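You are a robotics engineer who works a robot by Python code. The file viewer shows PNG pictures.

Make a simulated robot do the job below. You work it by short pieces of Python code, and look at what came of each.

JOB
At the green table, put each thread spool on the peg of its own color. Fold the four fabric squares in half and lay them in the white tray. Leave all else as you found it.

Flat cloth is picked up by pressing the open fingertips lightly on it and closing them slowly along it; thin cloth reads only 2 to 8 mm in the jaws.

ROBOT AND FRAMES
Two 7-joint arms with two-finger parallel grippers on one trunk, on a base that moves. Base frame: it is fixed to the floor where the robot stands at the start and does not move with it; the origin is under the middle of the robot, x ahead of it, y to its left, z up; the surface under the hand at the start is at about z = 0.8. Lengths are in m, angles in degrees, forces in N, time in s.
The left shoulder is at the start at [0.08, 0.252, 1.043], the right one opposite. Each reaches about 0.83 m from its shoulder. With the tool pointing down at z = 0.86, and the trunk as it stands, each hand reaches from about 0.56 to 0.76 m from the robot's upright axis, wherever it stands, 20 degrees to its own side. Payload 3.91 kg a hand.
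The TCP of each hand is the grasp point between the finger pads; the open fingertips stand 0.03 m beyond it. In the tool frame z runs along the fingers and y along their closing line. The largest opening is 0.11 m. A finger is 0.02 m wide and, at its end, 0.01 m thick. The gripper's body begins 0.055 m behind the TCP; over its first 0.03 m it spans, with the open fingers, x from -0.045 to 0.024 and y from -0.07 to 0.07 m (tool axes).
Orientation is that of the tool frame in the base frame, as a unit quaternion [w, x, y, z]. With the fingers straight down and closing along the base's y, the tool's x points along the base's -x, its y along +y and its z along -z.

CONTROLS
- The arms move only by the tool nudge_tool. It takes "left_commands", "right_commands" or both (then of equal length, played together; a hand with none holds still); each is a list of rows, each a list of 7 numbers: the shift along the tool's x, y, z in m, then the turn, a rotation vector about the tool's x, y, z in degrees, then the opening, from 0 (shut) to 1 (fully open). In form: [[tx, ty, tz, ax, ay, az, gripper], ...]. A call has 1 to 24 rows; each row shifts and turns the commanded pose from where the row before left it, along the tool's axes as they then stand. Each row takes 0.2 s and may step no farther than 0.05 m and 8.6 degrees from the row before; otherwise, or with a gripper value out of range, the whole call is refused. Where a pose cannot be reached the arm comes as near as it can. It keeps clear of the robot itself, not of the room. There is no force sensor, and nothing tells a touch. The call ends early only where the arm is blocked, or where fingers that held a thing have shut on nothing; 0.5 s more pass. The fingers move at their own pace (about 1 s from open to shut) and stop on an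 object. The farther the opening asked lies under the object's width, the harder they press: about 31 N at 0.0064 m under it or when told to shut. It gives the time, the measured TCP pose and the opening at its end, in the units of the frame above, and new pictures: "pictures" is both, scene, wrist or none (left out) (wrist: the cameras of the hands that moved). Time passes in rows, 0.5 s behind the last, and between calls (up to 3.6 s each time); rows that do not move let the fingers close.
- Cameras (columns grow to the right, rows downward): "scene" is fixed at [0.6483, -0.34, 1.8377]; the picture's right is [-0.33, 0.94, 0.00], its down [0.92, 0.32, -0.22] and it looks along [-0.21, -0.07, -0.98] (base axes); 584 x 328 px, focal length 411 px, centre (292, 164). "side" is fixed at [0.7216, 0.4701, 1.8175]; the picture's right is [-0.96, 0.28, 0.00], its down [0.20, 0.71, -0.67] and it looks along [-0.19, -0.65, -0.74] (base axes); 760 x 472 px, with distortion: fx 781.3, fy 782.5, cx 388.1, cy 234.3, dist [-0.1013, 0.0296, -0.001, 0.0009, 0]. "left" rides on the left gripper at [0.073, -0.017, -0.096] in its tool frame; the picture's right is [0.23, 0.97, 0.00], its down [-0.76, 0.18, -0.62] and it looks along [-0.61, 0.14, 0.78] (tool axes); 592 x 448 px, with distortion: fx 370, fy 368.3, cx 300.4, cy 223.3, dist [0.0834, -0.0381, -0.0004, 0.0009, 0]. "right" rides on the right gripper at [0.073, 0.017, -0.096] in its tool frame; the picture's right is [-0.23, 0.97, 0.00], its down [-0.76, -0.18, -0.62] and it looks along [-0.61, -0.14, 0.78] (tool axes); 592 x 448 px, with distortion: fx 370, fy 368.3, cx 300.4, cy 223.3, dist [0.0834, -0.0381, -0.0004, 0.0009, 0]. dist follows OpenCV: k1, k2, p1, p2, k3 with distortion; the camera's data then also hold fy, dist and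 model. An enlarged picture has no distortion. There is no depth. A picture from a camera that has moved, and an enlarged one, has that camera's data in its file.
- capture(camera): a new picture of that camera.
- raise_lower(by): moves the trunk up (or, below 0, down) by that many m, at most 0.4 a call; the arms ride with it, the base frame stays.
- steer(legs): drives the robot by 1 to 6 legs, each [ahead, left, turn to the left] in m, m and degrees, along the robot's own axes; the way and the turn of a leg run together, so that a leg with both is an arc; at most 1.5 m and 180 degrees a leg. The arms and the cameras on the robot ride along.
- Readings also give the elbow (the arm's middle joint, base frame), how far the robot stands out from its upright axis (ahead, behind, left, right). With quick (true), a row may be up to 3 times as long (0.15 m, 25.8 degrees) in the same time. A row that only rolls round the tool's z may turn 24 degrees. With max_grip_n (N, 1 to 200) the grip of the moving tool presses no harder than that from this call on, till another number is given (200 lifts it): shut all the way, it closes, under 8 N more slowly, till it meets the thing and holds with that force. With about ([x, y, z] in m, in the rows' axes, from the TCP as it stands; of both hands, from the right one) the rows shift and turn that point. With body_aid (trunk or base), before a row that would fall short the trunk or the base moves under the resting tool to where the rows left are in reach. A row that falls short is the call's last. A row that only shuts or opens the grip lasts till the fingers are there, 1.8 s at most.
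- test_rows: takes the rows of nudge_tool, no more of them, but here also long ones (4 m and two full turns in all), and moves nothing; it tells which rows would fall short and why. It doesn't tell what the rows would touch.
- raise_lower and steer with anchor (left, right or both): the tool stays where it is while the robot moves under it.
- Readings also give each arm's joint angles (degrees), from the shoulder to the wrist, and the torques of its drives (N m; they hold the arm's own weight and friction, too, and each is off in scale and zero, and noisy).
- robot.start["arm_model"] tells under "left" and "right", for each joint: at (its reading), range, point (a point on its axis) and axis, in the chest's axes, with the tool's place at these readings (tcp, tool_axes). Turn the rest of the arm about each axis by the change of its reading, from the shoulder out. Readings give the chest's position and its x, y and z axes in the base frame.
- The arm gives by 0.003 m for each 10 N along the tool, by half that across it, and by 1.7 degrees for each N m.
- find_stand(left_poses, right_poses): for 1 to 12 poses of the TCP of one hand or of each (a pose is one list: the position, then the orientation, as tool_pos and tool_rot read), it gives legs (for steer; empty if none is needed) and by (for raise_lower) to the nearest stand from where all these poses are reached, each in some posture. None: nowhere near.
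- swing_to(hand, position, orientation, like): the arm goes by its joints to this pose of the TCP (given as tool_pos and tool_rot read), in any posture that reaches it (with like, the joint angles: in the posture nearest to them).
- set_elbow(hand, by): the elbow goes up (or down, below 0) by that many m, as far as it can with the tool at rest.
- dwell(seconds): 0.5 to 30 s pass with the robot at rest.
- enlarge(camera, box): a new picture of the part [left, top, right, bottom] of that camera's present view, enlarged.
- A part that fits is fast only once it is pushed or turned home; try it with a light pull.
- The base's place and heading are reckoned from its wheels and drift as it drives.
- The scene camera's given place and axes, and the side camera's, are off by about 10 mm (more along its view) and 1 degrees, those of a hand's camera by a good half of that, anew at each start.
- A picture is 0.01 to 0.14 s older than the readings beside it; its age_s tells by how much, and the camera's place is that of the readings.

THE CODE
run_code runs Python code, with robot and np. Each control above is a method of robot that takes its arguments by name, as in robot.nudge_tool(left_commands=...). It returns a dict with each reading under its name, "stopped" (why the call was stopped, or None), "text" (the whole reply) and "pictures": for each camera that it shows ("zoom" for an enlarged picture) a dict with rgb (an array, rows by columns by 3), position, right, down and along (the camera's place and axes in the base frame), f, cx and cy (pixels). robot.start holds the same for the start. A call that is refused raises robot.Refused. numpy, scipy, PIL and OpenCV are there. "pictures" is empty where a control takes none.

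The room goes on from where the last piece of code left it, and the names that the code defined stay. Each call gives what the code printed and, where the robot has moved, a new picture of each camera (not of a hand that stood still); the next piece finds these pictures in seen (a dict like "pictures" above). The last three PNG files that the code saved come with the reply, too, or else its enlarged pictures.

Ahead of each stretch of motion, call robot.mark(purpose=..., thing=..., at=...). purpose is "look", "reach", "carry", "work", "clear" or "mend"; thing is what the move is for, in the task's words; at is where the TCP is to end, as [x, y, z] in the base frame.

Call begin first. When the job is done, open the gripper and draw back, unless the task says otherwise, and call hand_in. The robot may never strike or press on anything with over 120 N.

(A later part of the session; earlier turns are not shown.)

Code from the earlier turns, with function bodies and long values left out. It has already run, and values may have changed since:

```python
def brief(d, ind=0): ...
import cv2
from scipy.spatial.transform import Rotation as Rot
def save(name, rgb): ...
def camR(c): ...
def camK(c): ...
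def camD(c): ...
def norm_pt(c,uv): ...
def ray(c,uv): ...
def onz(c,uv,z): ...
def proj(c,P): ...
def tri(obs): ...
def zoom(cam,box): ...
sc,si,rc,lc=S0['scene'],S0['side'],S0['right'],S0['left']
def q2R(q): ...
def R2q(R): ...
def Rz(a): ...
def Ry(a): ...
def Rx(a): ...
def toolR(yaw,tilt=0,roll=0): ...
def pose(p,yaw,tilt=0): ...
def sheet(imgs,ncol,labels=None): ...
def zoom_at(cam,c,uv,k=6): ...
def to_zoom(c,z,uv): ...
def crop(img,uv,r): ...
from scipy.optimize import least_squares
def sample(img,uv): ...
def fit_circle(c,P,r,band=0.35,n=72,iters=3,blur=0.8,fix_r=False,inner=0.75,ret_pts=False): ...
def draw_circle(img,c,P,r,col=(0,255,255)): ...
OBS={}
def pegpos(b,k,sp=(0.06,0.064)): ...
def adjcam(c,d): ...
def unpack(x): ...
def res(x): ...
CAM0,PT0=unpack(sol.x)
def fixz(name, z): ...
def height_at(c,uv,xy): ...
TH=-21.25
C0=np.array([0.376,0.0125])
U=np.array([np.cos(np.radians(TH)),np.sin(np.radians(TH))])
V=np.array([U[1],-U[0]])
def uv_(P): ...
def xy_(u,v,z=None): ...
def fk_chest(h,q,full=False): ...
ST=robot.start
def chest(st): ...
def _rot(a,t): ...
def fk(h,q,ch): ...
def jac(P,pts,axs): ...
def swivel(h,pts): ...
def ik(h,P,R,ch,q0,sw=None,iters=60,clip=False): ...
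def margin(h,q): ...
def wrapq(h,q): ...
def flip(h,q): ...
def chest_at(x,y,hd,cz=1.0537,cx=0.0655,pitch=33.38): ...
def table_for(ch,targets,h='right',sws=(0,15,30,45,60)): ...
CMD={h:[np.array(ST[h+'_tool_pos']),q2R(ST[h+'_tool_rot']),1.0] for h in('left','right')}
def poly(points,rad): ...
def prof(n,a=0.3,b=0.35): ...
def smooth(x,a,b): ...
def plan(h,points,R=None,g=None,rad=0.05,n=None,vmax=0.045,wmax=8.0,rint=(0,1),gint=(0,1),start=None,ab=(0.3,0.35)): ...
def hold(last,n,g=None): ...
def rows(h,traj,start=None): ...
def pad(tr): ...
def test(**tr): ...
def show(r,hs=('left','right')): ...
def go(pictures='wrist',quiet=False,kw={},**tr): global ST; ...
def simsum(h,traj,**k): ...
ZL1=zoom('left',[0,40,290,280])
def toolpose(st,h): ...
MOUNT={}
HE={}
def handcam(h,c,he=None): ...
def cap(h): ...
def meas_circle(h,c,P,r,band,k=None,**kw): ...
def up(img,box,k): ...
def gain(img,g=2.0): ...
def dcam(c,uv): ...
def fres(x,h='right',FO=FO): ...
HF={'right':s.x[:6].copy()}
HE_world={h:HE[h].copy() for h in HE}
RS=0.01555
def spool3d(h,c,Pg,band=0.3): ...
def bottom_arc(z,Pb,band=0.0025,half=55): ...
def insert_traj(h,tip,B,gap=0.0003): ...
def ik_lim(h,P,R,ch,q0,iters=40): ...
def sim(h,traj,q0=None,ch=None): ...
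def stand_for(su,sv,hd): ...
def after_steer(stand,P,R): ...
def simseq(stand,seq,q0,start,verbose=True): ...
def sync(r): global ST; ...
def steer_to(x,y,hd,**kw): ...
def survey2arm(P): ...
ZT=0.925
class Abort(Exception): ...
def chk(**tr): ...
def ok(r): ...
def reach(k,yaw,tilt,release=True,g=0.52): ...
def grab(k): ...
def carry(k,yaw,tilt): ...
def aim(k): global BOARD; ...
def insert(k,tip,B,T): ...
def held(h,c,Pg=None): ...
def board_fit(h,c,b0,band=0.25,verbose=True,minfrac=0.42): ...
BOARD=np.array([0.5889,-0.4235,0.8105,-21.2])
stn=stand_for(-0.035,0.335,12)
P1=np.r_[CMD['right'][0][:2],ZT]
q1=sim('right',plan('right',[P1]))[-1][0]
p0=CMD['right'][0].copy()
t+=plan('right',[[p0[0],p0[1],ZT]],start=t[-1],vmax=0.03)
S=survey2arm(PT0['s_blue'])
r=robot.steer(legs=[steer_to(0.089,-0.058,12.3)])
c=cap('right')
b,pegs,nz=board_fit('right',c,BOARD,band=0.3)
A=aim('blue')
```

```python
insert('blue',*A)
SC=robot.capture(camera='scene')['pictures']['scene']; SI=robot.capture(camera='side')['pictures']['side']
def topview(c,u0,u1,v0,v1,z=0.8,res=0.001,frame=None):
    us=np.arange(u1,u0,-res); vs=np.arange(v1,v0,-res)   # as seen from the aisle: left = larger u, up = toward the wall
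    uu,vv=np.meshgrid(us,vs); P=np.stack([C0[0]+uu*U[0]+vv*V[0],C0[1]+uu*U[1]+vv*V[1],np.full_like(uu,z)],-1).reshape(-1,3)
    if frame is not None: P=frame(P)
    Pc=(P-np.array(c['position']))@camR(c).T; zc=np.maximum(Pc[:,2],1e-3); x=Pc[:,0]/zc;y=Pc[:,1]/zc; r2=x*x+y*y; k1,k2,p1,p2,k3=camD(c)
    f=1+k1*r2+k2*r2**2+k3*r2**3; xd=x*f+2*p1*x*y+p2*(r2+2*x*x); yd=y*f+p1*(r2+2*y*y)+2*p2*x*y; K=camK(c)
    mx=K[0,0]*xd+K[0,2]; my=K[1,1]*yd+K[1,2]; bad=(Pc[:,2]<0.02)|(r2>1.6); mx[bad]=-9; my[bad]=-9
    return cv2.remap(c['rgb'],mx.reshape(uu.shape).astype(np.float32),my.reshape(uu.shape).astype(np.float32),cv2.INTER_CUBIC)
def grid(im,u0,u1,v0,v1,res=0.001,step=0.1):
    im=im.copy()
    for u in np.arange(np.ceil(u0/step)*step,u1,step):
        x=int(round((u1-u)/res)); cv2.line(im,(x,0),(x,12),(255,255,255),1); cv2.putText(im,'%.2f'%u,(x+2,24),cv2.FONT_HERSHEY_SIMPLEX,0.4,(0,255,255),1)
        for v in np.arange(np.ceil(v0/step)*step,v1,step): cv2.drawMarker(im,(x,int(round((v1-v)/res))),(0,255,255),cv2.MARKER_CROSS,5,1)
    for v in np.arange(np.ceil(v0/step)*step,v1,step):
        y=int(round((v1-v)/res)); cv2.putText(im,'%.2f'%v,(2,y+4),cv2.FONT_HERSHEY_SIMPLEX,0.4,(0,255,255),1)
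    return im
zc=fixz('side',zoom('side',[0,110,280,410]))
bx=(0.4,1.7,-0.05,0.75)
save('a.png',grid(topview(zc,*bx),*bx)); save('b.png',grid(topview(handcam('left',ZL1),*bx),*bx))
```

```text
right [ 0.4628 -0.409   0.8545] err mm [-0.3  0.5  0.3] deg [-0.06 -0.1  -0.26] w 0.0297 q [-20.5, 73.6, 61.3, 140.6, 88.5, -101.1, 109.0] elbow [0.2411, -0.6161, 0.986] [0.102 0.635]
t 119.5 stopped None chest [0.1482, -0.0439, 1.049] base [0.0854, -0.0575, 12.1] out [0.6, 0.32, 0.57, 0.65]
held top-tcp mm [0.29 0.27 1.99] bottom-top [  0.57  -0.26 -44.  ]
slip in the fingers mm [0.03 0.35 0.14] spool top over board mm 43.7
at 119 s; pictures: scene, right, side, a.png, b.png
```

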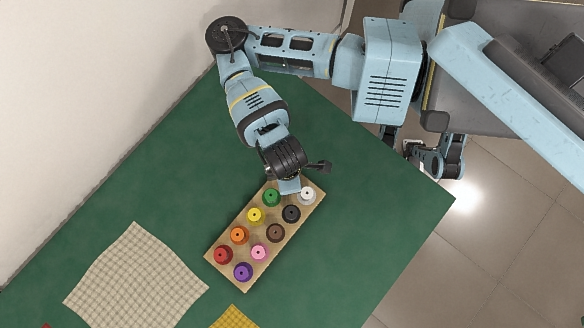

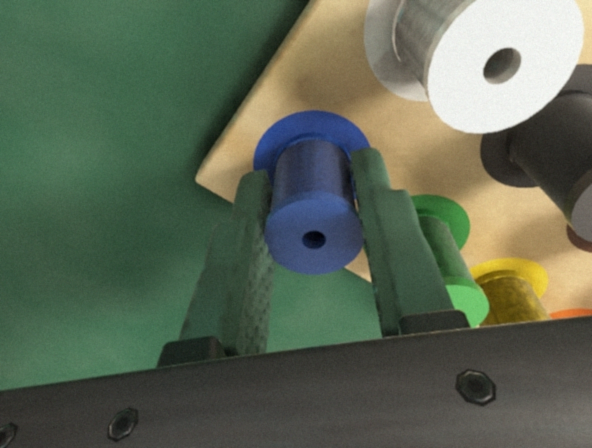

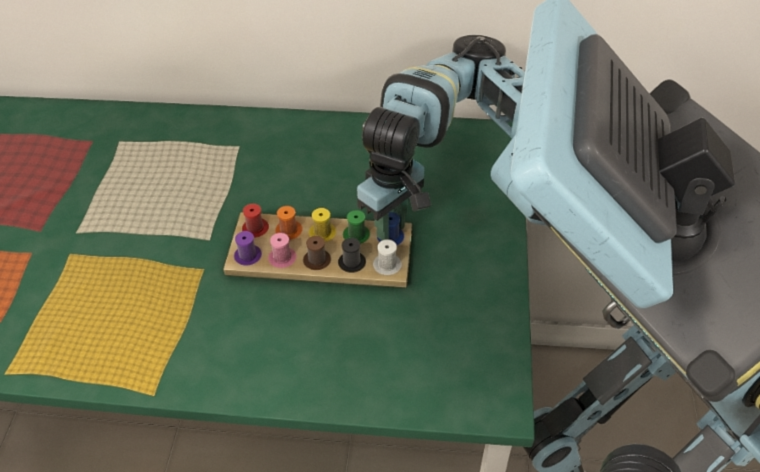

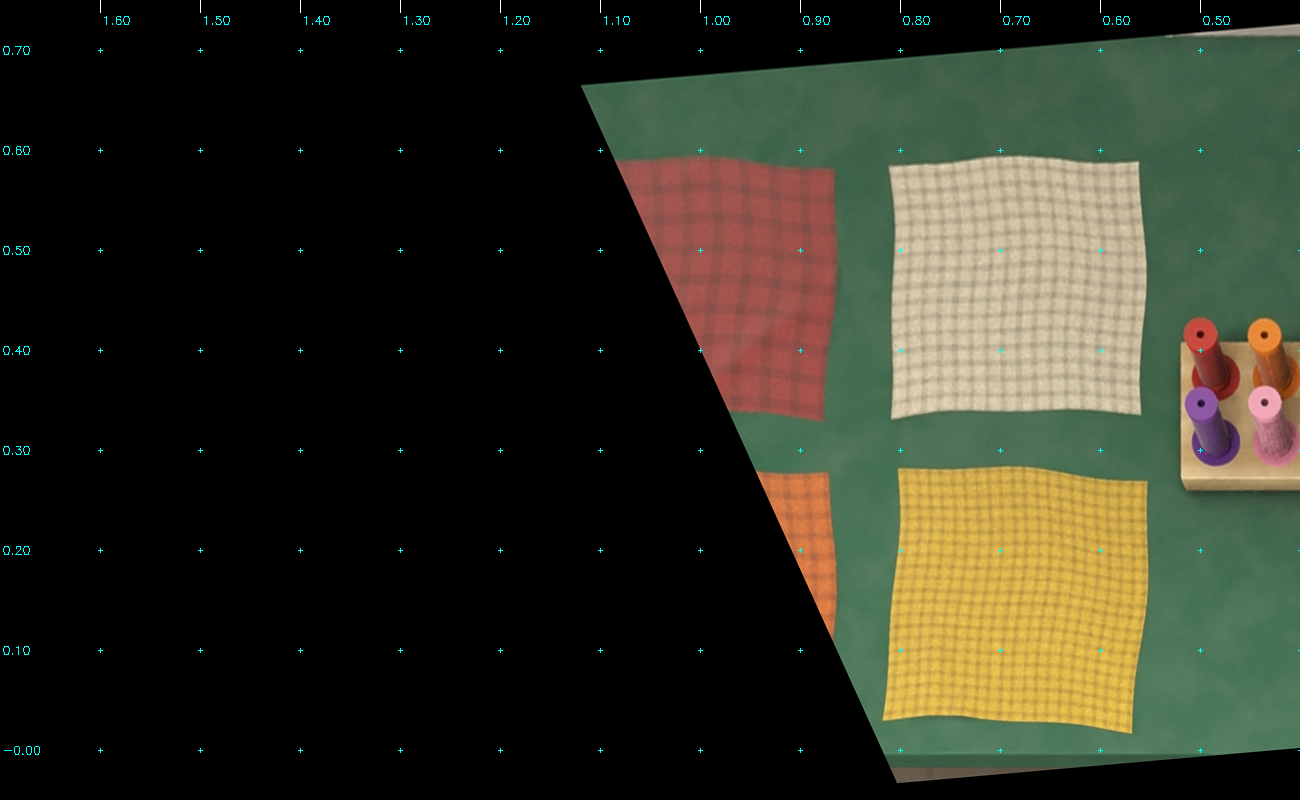

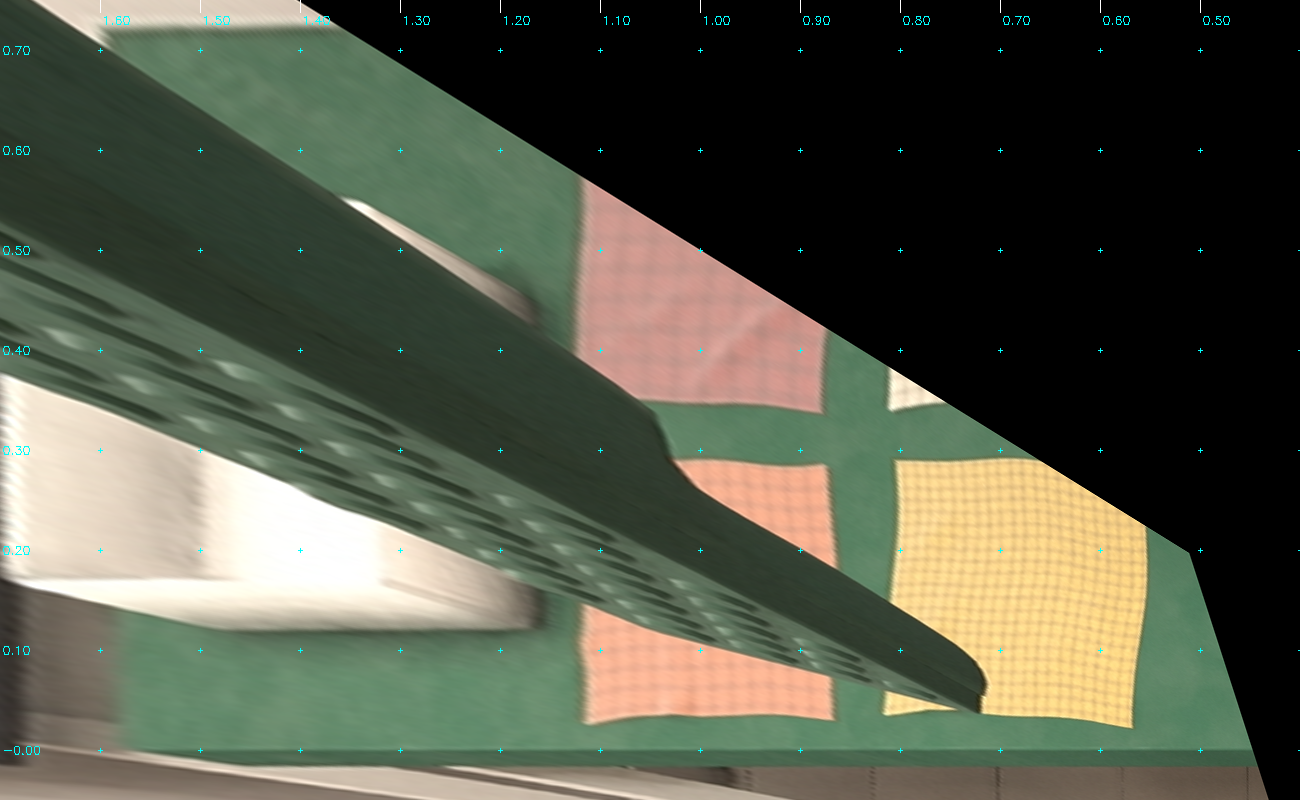

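```python
p0=CMD['right'][0].copy()
tgt=[p0[0]+0.05,p0[1]+0.02,1.0]
robot.mark(purpose='clear',thing='blue thread spool',at=list(map(float,tgt)))
t=hold(CMD['right'],1,g=0.38); t+=plan('right',[[p0[0],p0[1],0.94],tgt],R=toolR(-15,0),g=0.5,rint=(0.3,1),gint=(0.4,1),rad=[(0.03,0.04)],start=t[-1],vmax=0.04)
simsum('right',t); chk(right=t)
ok(go(right=t,pictures=None,kw=dict(max_grip_n=200)))
L2=cap('left'); zA=zoom_at('left',L2,(140,148),6); zB=zoom_at('left',L2,(435,205),6)
save('a.png',sheet([zA['rgb'],zB['rgb']],2))
save('b.png',zoom_at('side',SI,(318,240),3.2)['rgb'])
```

```text
right 15 rows ok True min margin 3 max elbow v 0.635 min elbow z 0.986 end [ -10.   93.   73.  125.  110. -112.   69.] [ 0.326 -0.602  1.066]
right [ 0.5129 -0.389   1.0005] err mm [-0.2  0.5  0.5] deg [ 0.23 -0.03 -0.06] w 0.0557 q [-7.6, 93.2, 70.5, 125.4, 110.1, -111.7, 69.5] elbow [0.3263, -0.6019, 1.0658] [0.176 0.591]
t 123.2 stopped None chest [0.1483, -0.044, 1.049] base [0.0854, -0.0575, 12.1] out [0.6, 0.32, 0.57, 0.65]
at 123 s; pictures: scene, right, side, a.png, b.png
```

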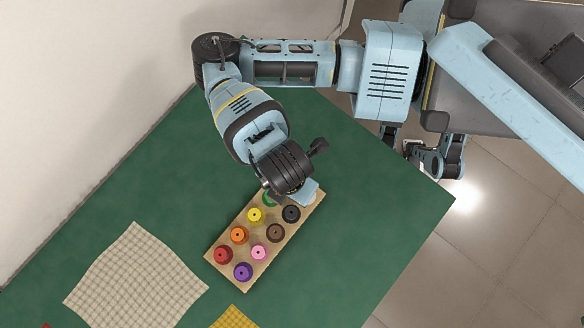

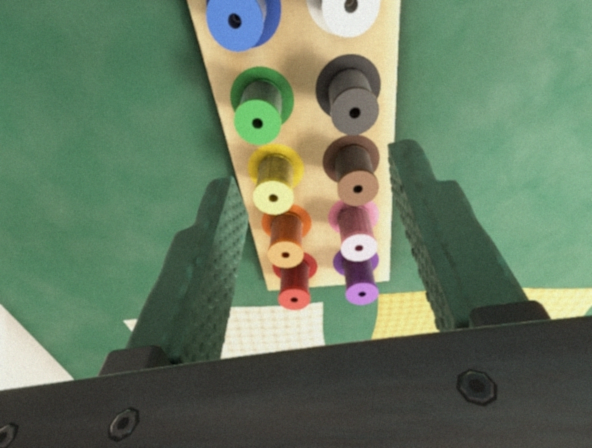

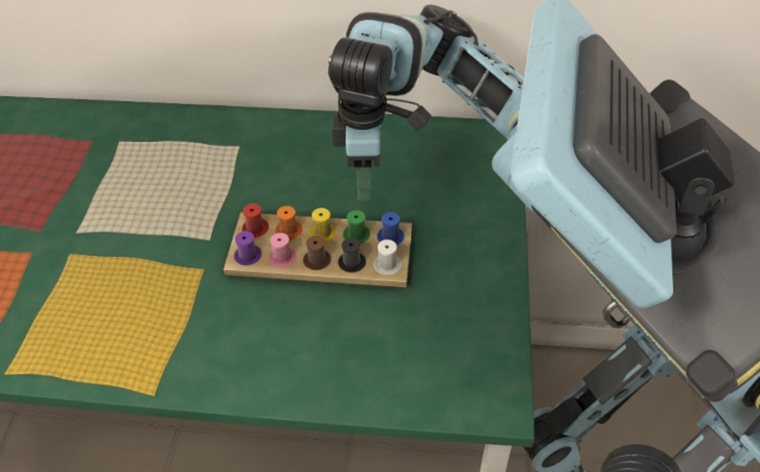

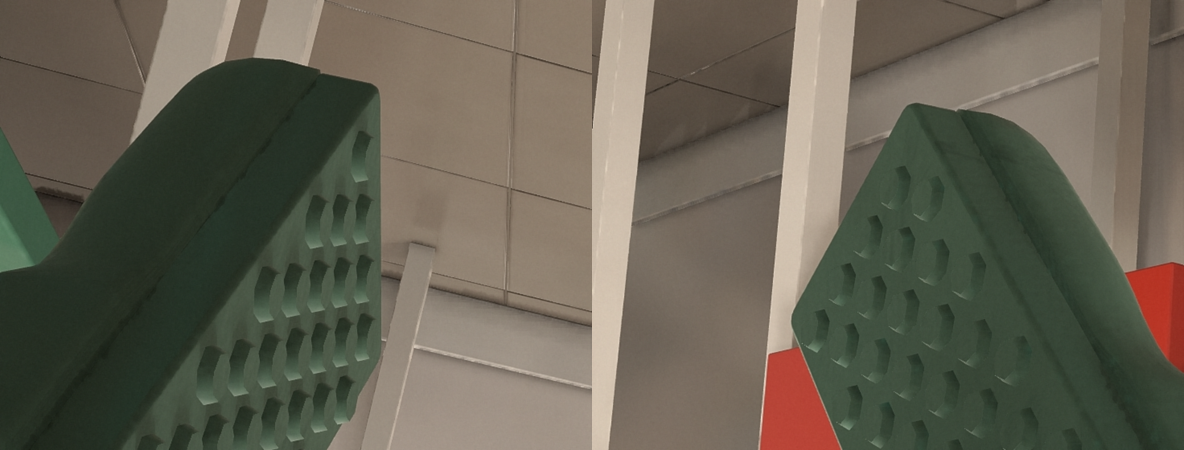

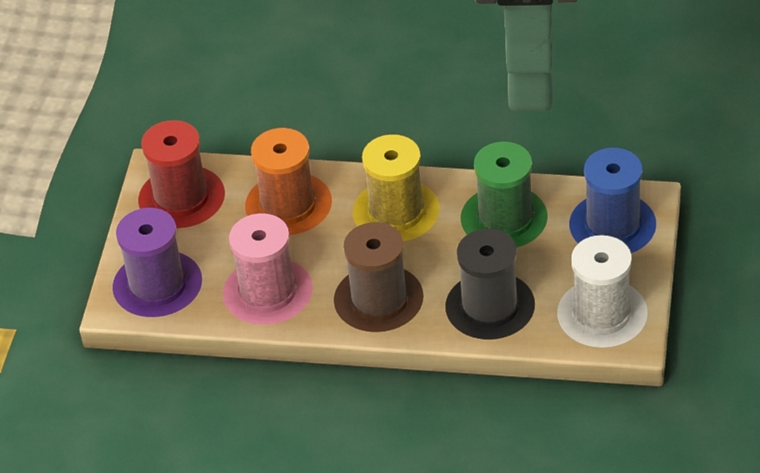

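```python
FOL=[(dcam(zA,(379.5,84)),1,-1,0.11),(dcam(zA,(381,360)),-1,-1,0.11),(dcam(zB,(909-592,100.5)),1,1,0.11),(dcam(zB,(790-592,321)),-1,1,0.11)]
def fresL(x):
    h='left'; pc=MOUNT[h][0]+x[:3]; Rc=Rot.from_rotvec(x[3:6]).as_matrix()@MOUNT[h][1]; r=[]
    for d,sx,sy,w in FOL:
        q=Rc.T@(np.array([sx*x[6],sy*(w/2+x[7]),0.03])-pc); r+=list((q[:2]/q[2]-d[:2])*370/0.3)
    return np.r_[r,x[:3]/0.005,(x[3:6]-HE_world[h][3:])/0.004,(x[6]-0.00954)/0.0002,(x[7]-0.00046)/0.0002]
s=least_squares(fresL,np.r_[np.zeros(6),0.0095,0.0005]); print(s.x[:3]*1000,np.degrees(s.x[3:6]),s.x[6:]*1000,s.fun.round(1))
print('world',HE_world['left'][:3]*1000,np.degrees(HE_world['left'][3:]))
HF['left']=s.x[:6].copy(); HE['left']=HF['left'].copy()
c=handcam('left',lc)
for k in ('brown','purple','green'):
    d=camR(c).T@OBS['left','s_'+k]; 
    f=fit_circle(c,onz(c,proj(CAM0['left'],PT0['s_'+k])[0],0.842),RS,band=0.2,n=120); cp=np.array(c['position']); P3=cp+(f['P']-cp)*RS/f['r']; print(k,(P3-PT0['s_'+k])*1000,f['frac'])
HD=TH-90
def P_(u,v,z): return xy_(u,v,z)
for u0,v0 in [(0.685,0.155),(0.685,0.46)]:
    r=robot.find_stand(left_poses=[pose(P_(u0+0.105,v0,z),HD-90) for z in (0.825,1.0)],right_poses=[pose(P_(u0-0.105,v0,z),HD+90) for z in (0.825,1.0)])
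    print(r['text']); 
    if r.get('legs'):
        b=ST['robot x, y, heading']; l=r['legs'][0]; p=np.array(b[:2])+(Rz(b[2])@[l[0],l[1],0])[:2]; print(uv_(p),b[2]+sum(x[2] for x in r['legs']))
ch=chest_at(*xy_(0.685,-0.19),HD)
for v0 in (0.155,0.46):
  for z in (0.825,1.0):
    for sw in (-10,0,15,30):
        ql,o1,pl=ik('left',P_(0.79,v0,z),toolR(HD-90),ch,[135,30,-85,100,100,-90,-40],sw); qr,o2,pr=ik('right',P_(0.58,v0,z),toolR(HD+90),ch,[135,30,-85,100,100,-90,-40],sw)
        print(v0,z,sw,o1,ql.round(0),round(margin('left',ql).min()),pl[3][2].round(2),'|',o2,qr.round(0),round(margin('right',qr).min()))
```

```text
[ 4.6205 -2.1715 -1.7017] [-0.256  -0.0514 -0.2436] [9.7148 0.4118] [-0.   0.3  0.  -0.6  0.6  0.3 -0.6 -0.   0.9 -0.4 -0.3 -0.6  0.4  1.1  0.9 -0.2]
world [ 1.3398 -1.6487 -3.7998] [-0.1284 -0.1377 -0.4962]
brown [-3.367  -0.589  -3.2378] 1.0
purple [-3.2908 -1.1981 -3.1357] 0.975
green [-3.7294 -0.8794 -3.4987] 0.8833333333333333
legs: [[0.675, 0.0, 0.0], [0.0, 0.0, -90.0]]
by: 0.0
[ 0.3184 -0.2005] -77.9
legs: None
by: None
0.155 0.825 -10 True [110.  33. -83. 135.  82. -98.  10.] 9 0.98 | True [110.  33. -83. 135.  82. -98.  10.] 9
0.155 0.825 0 True [121.  34. -93. 135.  85. -88.  11.] 9 1.03 | True [120.  34. -93. 135.  85. -88.  11.] 9
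0.155 0.825 15 True [ 136.   31. -108.  135.   90.  -74.   12.] 9 1.1 | True [ 136.   31. -108.  135.   90.  -74.   12.] 9
0.155 0.825 30 True [ 150.   26. -122.  135.   95.  -60.   11.] 9 1.17 | True [ 150.   26. -122.  135.   95.  -60.   11.] 9
0.155 1.0 -10 True [ 129.   30.  -65.  128.  112. -108.   13.] 7 1.08 | True [ 129.   30.  -65.  128.  112. -108.   13.] 7
0.155 1.0 0 True [138.  33. -75. 128. 114. -99.   9.] 16 1.13 | True [ 138.   33.  -75.  128.  114. -100.    9.] 15
0.155 1.0 15 True [154.  34. -91. 128. 120. -87.   3.] 16 1.19 | True [154.  34. -91. 128. 120. -87.   3.] 16
0.155 1.0 30 True [ 169.   32. -107.  128.  127.  -75.   -5.] 1 1.25 | True [ 169.   32. -107.  128.  127.  -75.   -5.] 1
0.46 0.825 -10 True [116.  13. -81.  59.  80. -93. -45.] 22 1.01 | True [116.  13. -81.  59.  80. -93. -45.] 22
0.46 0.825 0 True [121.  14. -91.  59.  89. -88. -45.] 27 1.03 | True [121.  14. -91.  59.  89. -88. -45.] 27
0.46 0.825 15 True [ 128.   13. -106.   59.  102.  -80.  -46.] 35 1.06 | True [ 128.   13. -106.   59.  102.  -80.  -46.] 35
0.46 0.825 30 True [ 135.   10. -120.   59.  115.  -73.  -48.] 27 1.09 | True [ 135.   10. -120.   59.  115.  -73.  -48.] 27
0.46 1.0 -10 True [ 132.    9.  -77.   50.   87. -107.  -48.] 8 1.1 | True [ 132.    9.  -77.   50.   87. -107.  -48.] 8
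0.46 1.0 0 True [ 136.   10.  -86.   50.   96. -103.  -49.] 12 1.12 | True [ 136.   10.  -86.   50.   96. -103.  -49.] 12
0.46 1.0 15 True [ 143.   10. -101.   50.  110.  -96.  -50.] 19 1.15 | True [ 143.   10. -101.   50.  110.  -96.  -50.] 19
0.46 1.0 30 True [ 148.    8. -116.   50.  123.  -90.  -53.] 22 1.17 | True [ 149.    8. -116.   50.  123.  -90.  -53.] 21
at 123 s; pictures: scene, side
```

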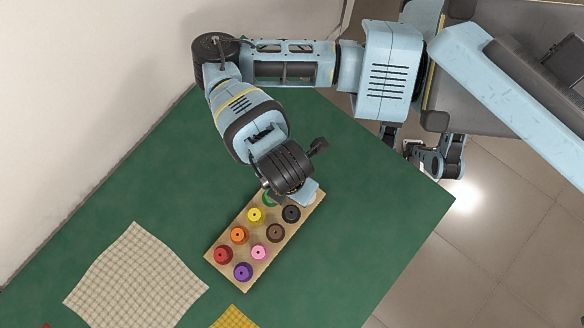

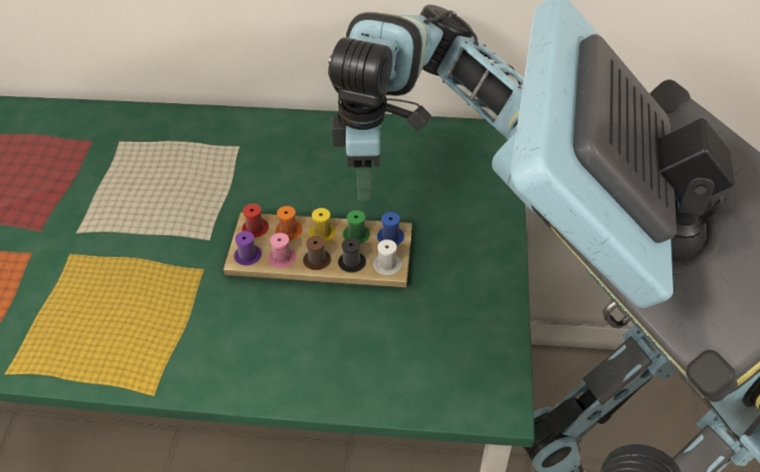

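```python
def arc_leg(frm,to):
    th=to[2]-frm[2]; d=Rz(-frm[2]-th/2)@np.array([to[0]-frm[0],to[1]-frm[1],0]); h=np.radians(th)/2
    k=h/np.sin(h) if abs(h)>1e-6 else 1
    return [float(d[0]*k),float(d[1]*k),float(th)]
def base(): return list(ST['robot x, y, heading'])
w1=[*xy_(-0.25,-0.33),-12]
robot.mark(purpose='reach',thing='yellow fabric square',at=list(map(float,P_(0.58,0.155,0.825))))
leg=arc_leg(base(),w1); print(leg,w1)
r=robot.steer(legs=[leg]); sync(r); show(r); print(uv_(base()[:2]))
```

```text
[0.17892718868704924, 0.47148533897727085, -24.1] [np.float64(0.2626025853129219), np.float64(0.41067210643424895), -12]
left [0.5857 0.2623 1.0802] err mm [0. 0. 0.] deg [0. 0. 0.] w 0.11 q [137.3, 52.1, -72.4, 112.9, 84.5, -80.7, 38.2] elbow [0.28, 0.502, 1.1001] [-0.267 -0.421]
right [ 0.5116 -0.3812  1.    ] err mm [0. 0. 0.] deg [0. 0. 0.] w 0.0557 q [-7.6, 93.2, 70.5, 125.3, 110.0, -111.7, 69.4] elbow [0.3221, -0.5919, 1.0661] [0.169 0.583]
t 125.8 stopped stopped in leg 1: the robot was blocked (the scanner: something stands in the base's way); the commanded pose is now the measured one chest [0.1503, -0.032, 1.0487] base [0.087, -0.0473, 11.6] out [0.6, 0.32, 0.57, 0.65]
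[-0.2477  0.1605]
at 126 s; pictures: scene, right, left, side
```

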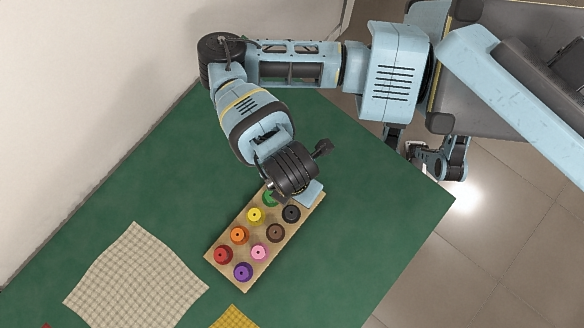

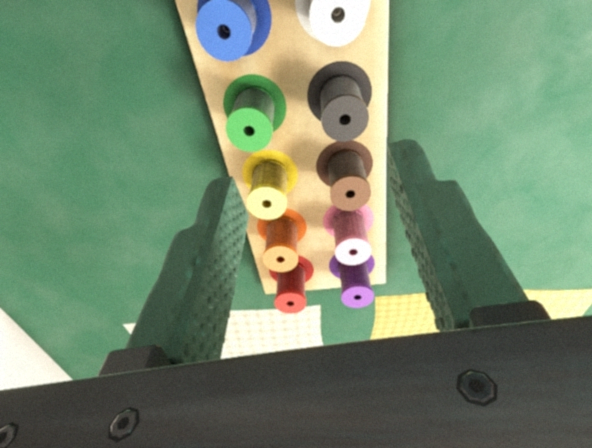

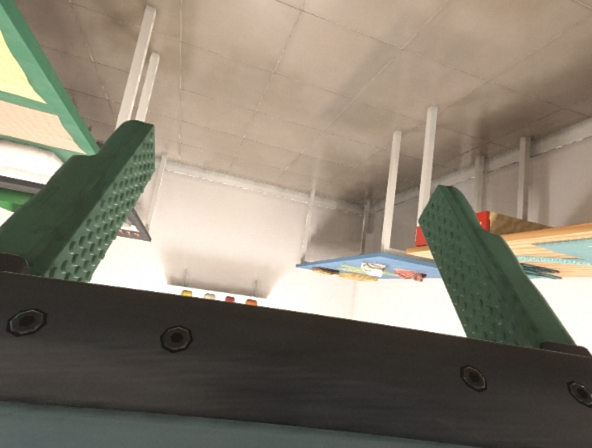

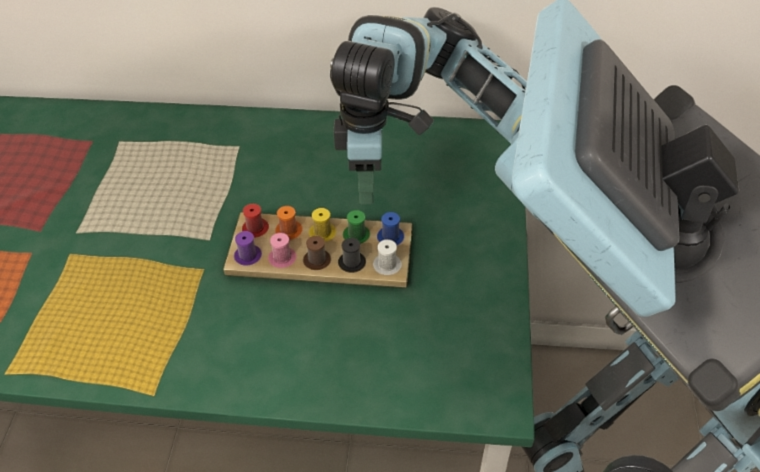

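```python
def twist_path(frm,leg,n=20):
    out=[];x,y,h=frm
    for i in range(n):
        d=Rz(h+leg[2]/n/2)@np.array([leg[0]/n,leg[1]/n,0]); x+=d[0];y+=d[1];h+=leg[2]/n; out.append((x,y,h))
    return np.array(out)
w1=[*xy_(-0.30,-0.25),-12]; w2=[*xy_(0.55,-0.62),-65]
l1=arc_leg(base(),w1); l2=arc_leg(w1,w2); print(l1,l2)
pp=np.r_[twist_path(base(),l1),twist_path(w1,l2)]; q=uv_(pp[:,:2])
print(np.c_[q,pp[:,2],np.linalg.norm(q-[0.06,0.065],axis=1)][::3].round(2))
r=robot.steer(legs=[l1,l2]); sync(r); show(r); print(uv_(base()[:2]))
```

```text
[0.09930544475160821, 0.40473509610105224, -23.6] [0.7277156687592243, 0.6275537527844808, -53.0]
[[ -0.25   0.14  10.42   0.32]
 [ -0.27   0.08   6.88   0.33]
 [ -0.29   0.02   3.34   0.35]
 [ -0.3   -0.04  -0.2    0.37]
 [ -0.3   -0.1   -3.74   0.4 ]
 [ -0.3   -0.17  -7.28   0.43]
 [ -0.3   -0.23 -10.82   0.47]
 [ -0.23  -0.32 -17.3    0.49]
 [ -0.13  -0.41 -25.25   0.51]
 [ -0.    -0.49 -33.2    0.56]
 [  0.13  -0.55 -41.15   0.62]
 [  0.26  -0.6  -49.1    0.69]
 [  0.41  -0.62 -57.05   0.77]
 [  0.55  -0.62 -65.     0.84]]
left [ 1.5358 -0.046   1.0802] err mm [0. 0. 0.] deg [0. 0. 0.] w 0.11 q [137.3, 52.1, -72.4, 112.9, 84.5, -80.7, 38.2] elbow [1.707, 0.3029, 1.1001] [ 1.135 -0.753]
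right [ 0.891  -0.1078  1.0002] err mm [0. 0. 0.] deg [0. 0. 0.] w 0.0557 q [-7.7, 93.2, 70.5, 125.3, 110.0, -111.7, 69.4] elbow [0.646, 0.0339, 1.066] [ 0.244 -0.118]
t 135.8 stopped None chest [1.1571, 0.3186, 1.0489] base [1.1331, 0.3785, -66.4] out [0.6, 0.32, 0.57, 0.65]
[ 0.573  -0.6155]
at 136 s; pictures: scene, right, left, side
```

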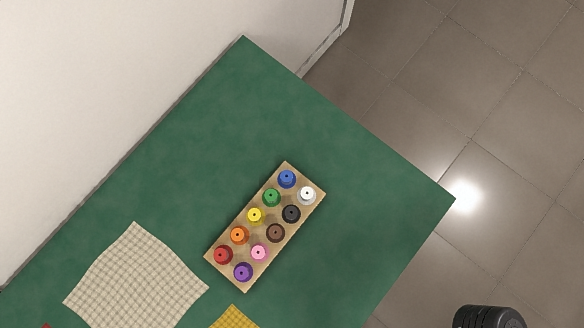

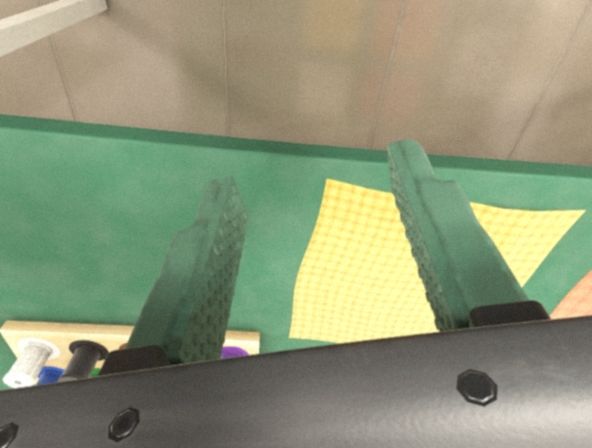

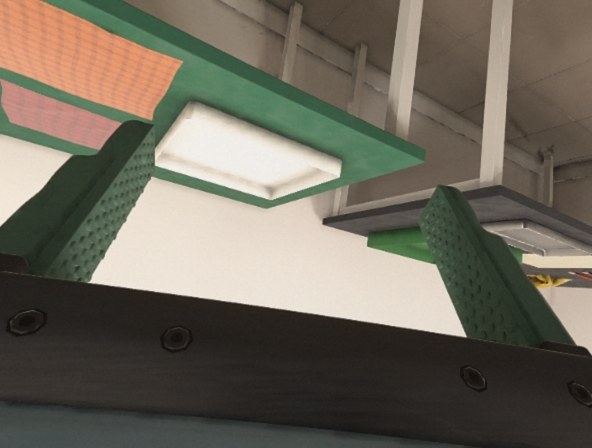

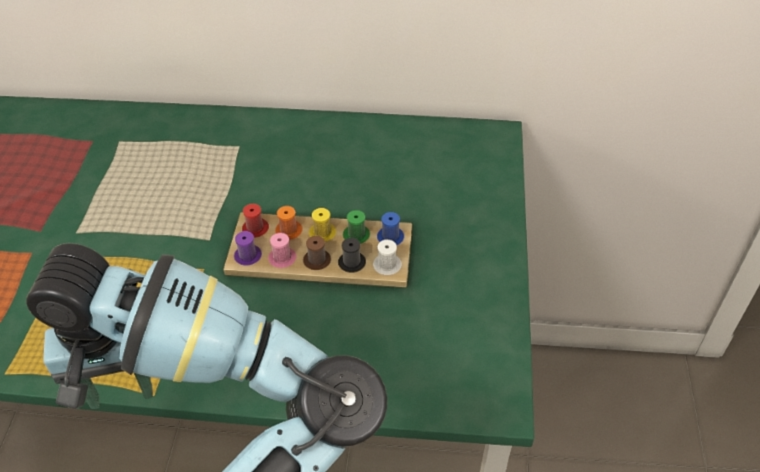

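```python
L3=cap('left'); R6=cap('right')
ZT1=handcam('left',zoom('left',[130,70,370,250])); save('a.png',cv2.resize(ZT1['rgb'][::-1,::-1],None,fx=2,fy=2,interpolation=cv2.INTER_CUBIC))
bx=(0.2,1.7,-0.1,0.75)
a=topview(handcam('left',L3),*bx,z=0.797); b_=topview(handcam('right',R6),*bx,z=0.795)
m=np.zeros_like(a); m[:,:800]=a[:,:800]; m[:,800:]=b_[:,800:]
save('b.png',grid(m,*bx))
print('yellow near corners (right cam)',uv_(onz(handcam('right',R6),[(327,179),(586,210),(289,337)],0.795)).round(3))
print('yellow (side cam)',uv_(onz(CAM0['side'],[(154,395),(4,373),(204,269),(69,254)],0.8)).round(3))
print('edge',uv_(onz(handcam('right',R6),[(0,127),(592,178)],0.795)).round(3), uv_(onz(handcam('left',L3),[(425,161),(269,208),(182,60)],0.797)).round(3))
```

```text
yellow near corners (right cam) [[0.551 0.031]
 [0.801 0.05 ]
 [0.528 0.284]]
yellow (side cam) [[0.569 0.019]
 [0.819 0.032]
 [0.553 0.27 ]
 [0.803 0.281]]
edge [[0.278 0.002]
 [0.786 0.015]] [[1.57  0.023]
 [1.554 0.71 ]
 [1.096 0.041]]
at 136 s; pictures: a.png, b.png
```

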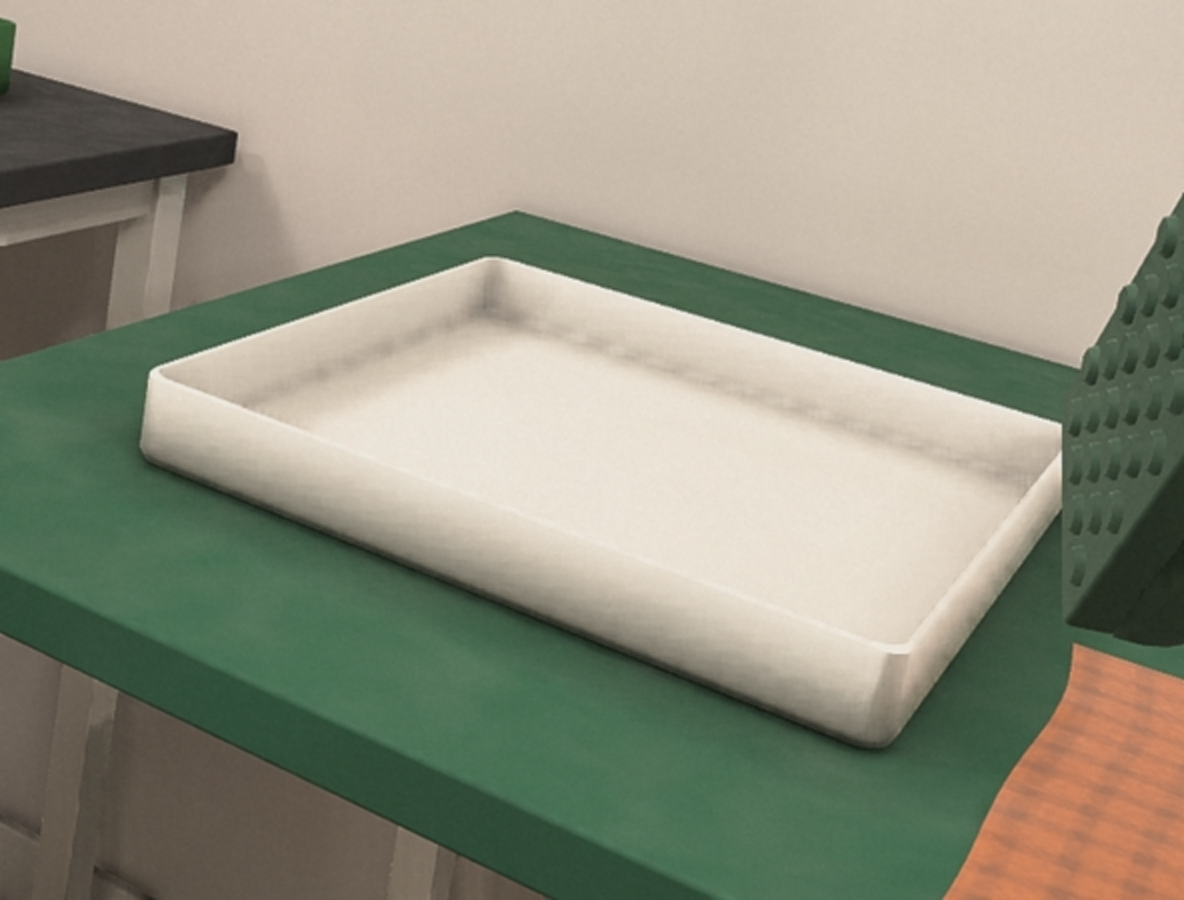

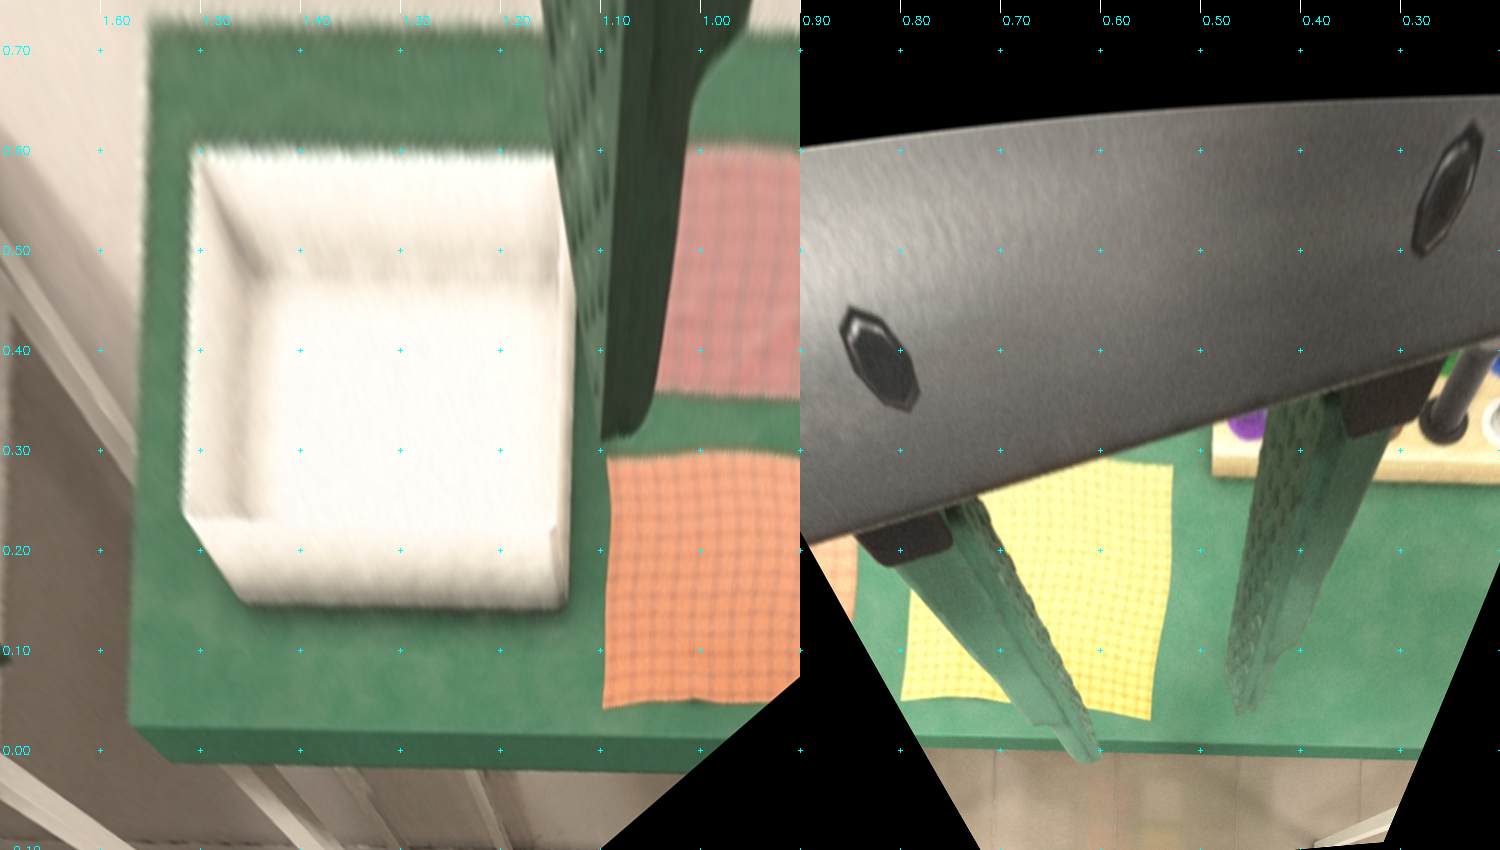

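```python
C0_s,TH_s=C0.copy(),TH
def set_frame(c0,th):
    global C0,TH,U,V,HD
    C0=np.array(c0,float); TH=float(th); U=np.array([np.cos(np.radians(TH)),np.sin(np.radians(TH))]); V=np.array([U[1],-U[0]]); HD=TH-90
def refit(known,seen,wrot=None,verbose=True):
    """known: table (u,v); seen: base-frame points"""
    known=np.array(known,float); seen=np.array(seen,float)[:,:2]
    def rs(x):
        u=np.array([np.cos(np.radians(x[2])),np.sin(np.radians(x[2]))]); v=np.array([u[1],-u[0]])
        r=((x[:2]+known[:,:1]*u+known[:,1:]*v)-seen).ravel()/0.002
        return np.r_[r,(x[2]-TH)/wrot] if wrot else r
    s=least_squares(rs,[*C0,TH]); old=uv_(seen)
    set_frame(s.x[:2],s.x[2])
    if verbose: print('frame',C0,round(TH,2),'shift mm',((uv_(seen)-old).mean(0)*1000).round(1),'resid mm',(s.fun[:2*len(known)]*2).round(1))
CL={'yellow':np.array([[0.569,0.019],[0.819,0.032],[0.803,0.281],[0.553,0.270]]),'cream':np.array([[0.560,0.336],[0.810,0.332],[0.812,0.585],[0.562,0.589]])}
refit(CL['yellow'][[0,1,3]],onz(handcam('right',R6),[(327,179),(586,210),(289,337)],0.795))
def unflip(z,uv,k=2): H,Wd=z['rgb'].shape[:2]; return (Wd-1-(uv[0]-0.5)/k,H-1-(uv[1]-0.5)/k)
b1=onz(ZT1,unflip(ZT1,(140,460)),0.797); b2_=onz(ZT1,unflip(ZT1,(882,750)),0.797)
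print('rim z',height_at(ZT1,unflip(ZT1,(150,368)),b1),height_at(ZT1,unflip(ZT1,(897,654)),b2_))
print('tray base',uv_([b1,b2_]).round(3),'rim',uv_(onz(ZT1,[unflip(ZT1,p) for p in [(150,368),(897,654),(492,256),(1062,425)]],0.837)).round(3))
print('robot',uv_(base()[:2]),base()[2]-HD)
def rob(p,yaw=None,tilt=0,roll=0):
    b=base(); P=np.array([b[0],b[1],0])+Rz(b[2])@np.array(p,float)
    return P if yaw is None else (P,toolR(b[2]+yaw,tilt,roll))
PR,RR_=rob([0.395,-0.125,0.965],90); PL,RL_=rob([0.395,0.125,0.965],-90)
like,o,pts=ik('right',PR,RR_,chest(ST),[135,30,-85,100,100,-90,-40],8); print(like.round(0),o)
robot.mark(purpose='reach',thing='yellow fabric square',at=list(map(float,P_(0.58,0.15,0.825))))
try:
    r=robot.swing_to(hand='right',position=list(map(float,PR)),orientation=list(map(float,R2q(RR_))),like=list(map(float,like))); ST=r; CMD['right'][0]=PR.copy(); CMD['right'][1]=RR_.copy(); show(r)
except robot.Refused as e: print('refused',e)
```

```text
frame [0.3594 0.0189] -22.55 shift mm [ 20.4 -14.7] resid mm [-0.6 -0.7 -0.4 -0.3  1.1  1. ]
rim z (np.float64(0.8384770584741126), np.float64(0.0009953977169725864)) (np.float64(0.8325898036908783), np.float64(0.002251043183708977))
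tray base [[1.474 0.108]
 [1.155 0.115]] rim [[1.478 0.111]
 [1.155 0.105]
 [1.474 0.424]
 [1.161 0.427]]
robot [ 0.5766 -0.6288] 46.15130079107746
[145.  37. -90. 123. 111. -91.  -4.] True
left [ 1.5356 -0.0461  1.0804] err mm [-0.2 -0.1  0.2] deg [0. 0. 0.] w 0.11 q [137.8, 52.1, -72.9, 112.8, 84.8, -80.5, 38.2] elbow [1.707, 0.3031, 1.1011] [ 1.136 -0.779]
right [ 1.1764 -0.034   0.9652] err mm [-0.3 -0.5  0.2] deg [ 0.05 -0.22  0.05] w 0.0557 q [141.1, 37.0, -86.4, 123.0, 109.4, -93.9, -2.7] elbow [0.88, -0.1159, 1.123] [ 0.532 -0.075]
t 142.0 stopped None chest [1.1569, 0.3183, 1.0481] base [1.1332, 0.3784, -66.4] out [0.6, 0.32, 0.57, 0.49]
at 142 s; pictures: scene, right, side
```

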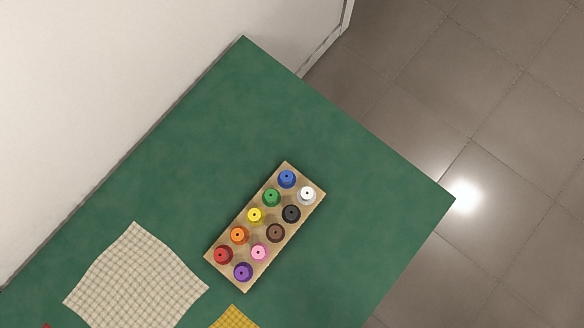

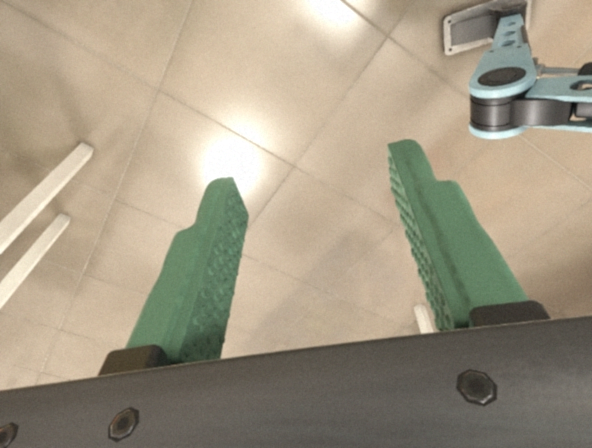

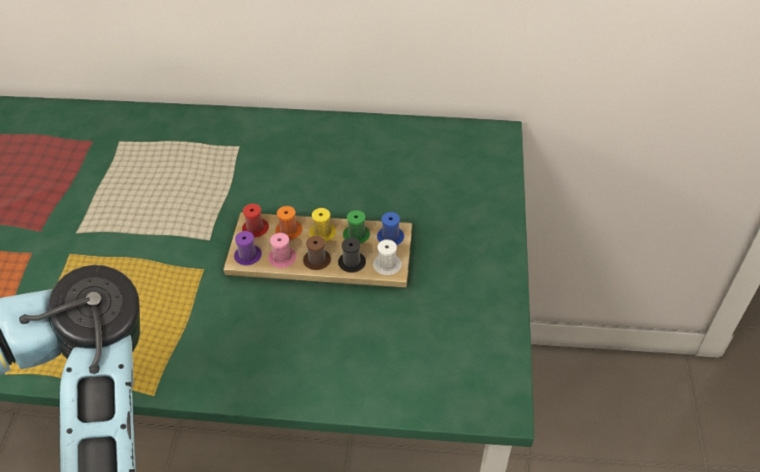

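```python
tL=plan('left',[PL],R=RL_,g=0.51); simsum('left',tL); chk(left=tL)
ok(go(left=tL,pictures=None))
stn=[*xy_(0.686,-0.245),HD]
r=robot.steer(legs=[arc_leg(base(),stn)]); sync(r); show(r); print(uv_(base()[:2]),base()[2]-HD)
def hv(bx,z=None,res=0.001,name='top.png',k=1):
    ims=[]; out={}
    for h in('left','right'):
        c=handcam(h,cap(h)); out[h]=c; ims.append(grid(topview(c,*bx,z=ZTAB[h] if z is None else z,res=res),*bx,res=res,step=0.05))
    save(name,sheet(ims,2,['left','right'])); return out
ZTAB={'left':0.797,'right':0.795}
cams=hv((0.5,0.88,-0.03,0.35),res=0.0006)
```

```text
left 16 rows ok True min margin 16 max elbow v -0.688 min elbow z 1.097 end [135.  37. -80. 123. 107. -99.  -2.] [1.667 0.221 1.097]
left [1.4052 0.0666 0.9646] err mm [-0.6  0.  -0.4] deg [-0.02  0.11  0.3 ] w 0.056 q [133.9, 36.7, -78.9, 123.2, 106.6, -99.6, -1.0] elbow [1.667, 0.22, 1.0949] [ 1.13  -0.687]
t 145.6 stopped None chest [1.157, 0.3187, 1.0492] base [1.1332, 0.3784, -66.4] out [0.45, 0.32, 0.49, 0.49]
left [ 1.0535 -0.4257  0.9651] err mm [0. 0. 0.] deg [0. 0. 0.] w 0.056 q [134.0, 36.7, -78.8, 123.2, 106.6, -99.6, -1.0] elbow [1.345, -0.508, 1.0951] [1.112 0.109]
right [ 0.8227 -0.3305  0.9648] err mm [0. 0. 0.] deg [0. 0. 0.] w 0.0557 q [141.6, 37.1, -87.3, 123.1, 109.5, -93.1, -2.9] elbow [0.5579, -0.1732, 1.1271] [0.257 0.101]
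t 148.4 stopped None chest [1.0633, -0.0722, 1.0492] base [1.0865, -0.0102, -112.1] out [0.45, 0.32, 0.49, 0.49]
[ 0.6827 -0.2519] 0.4513007910774718
at 148 s; pictures: scene, right, left, side, top.png
```

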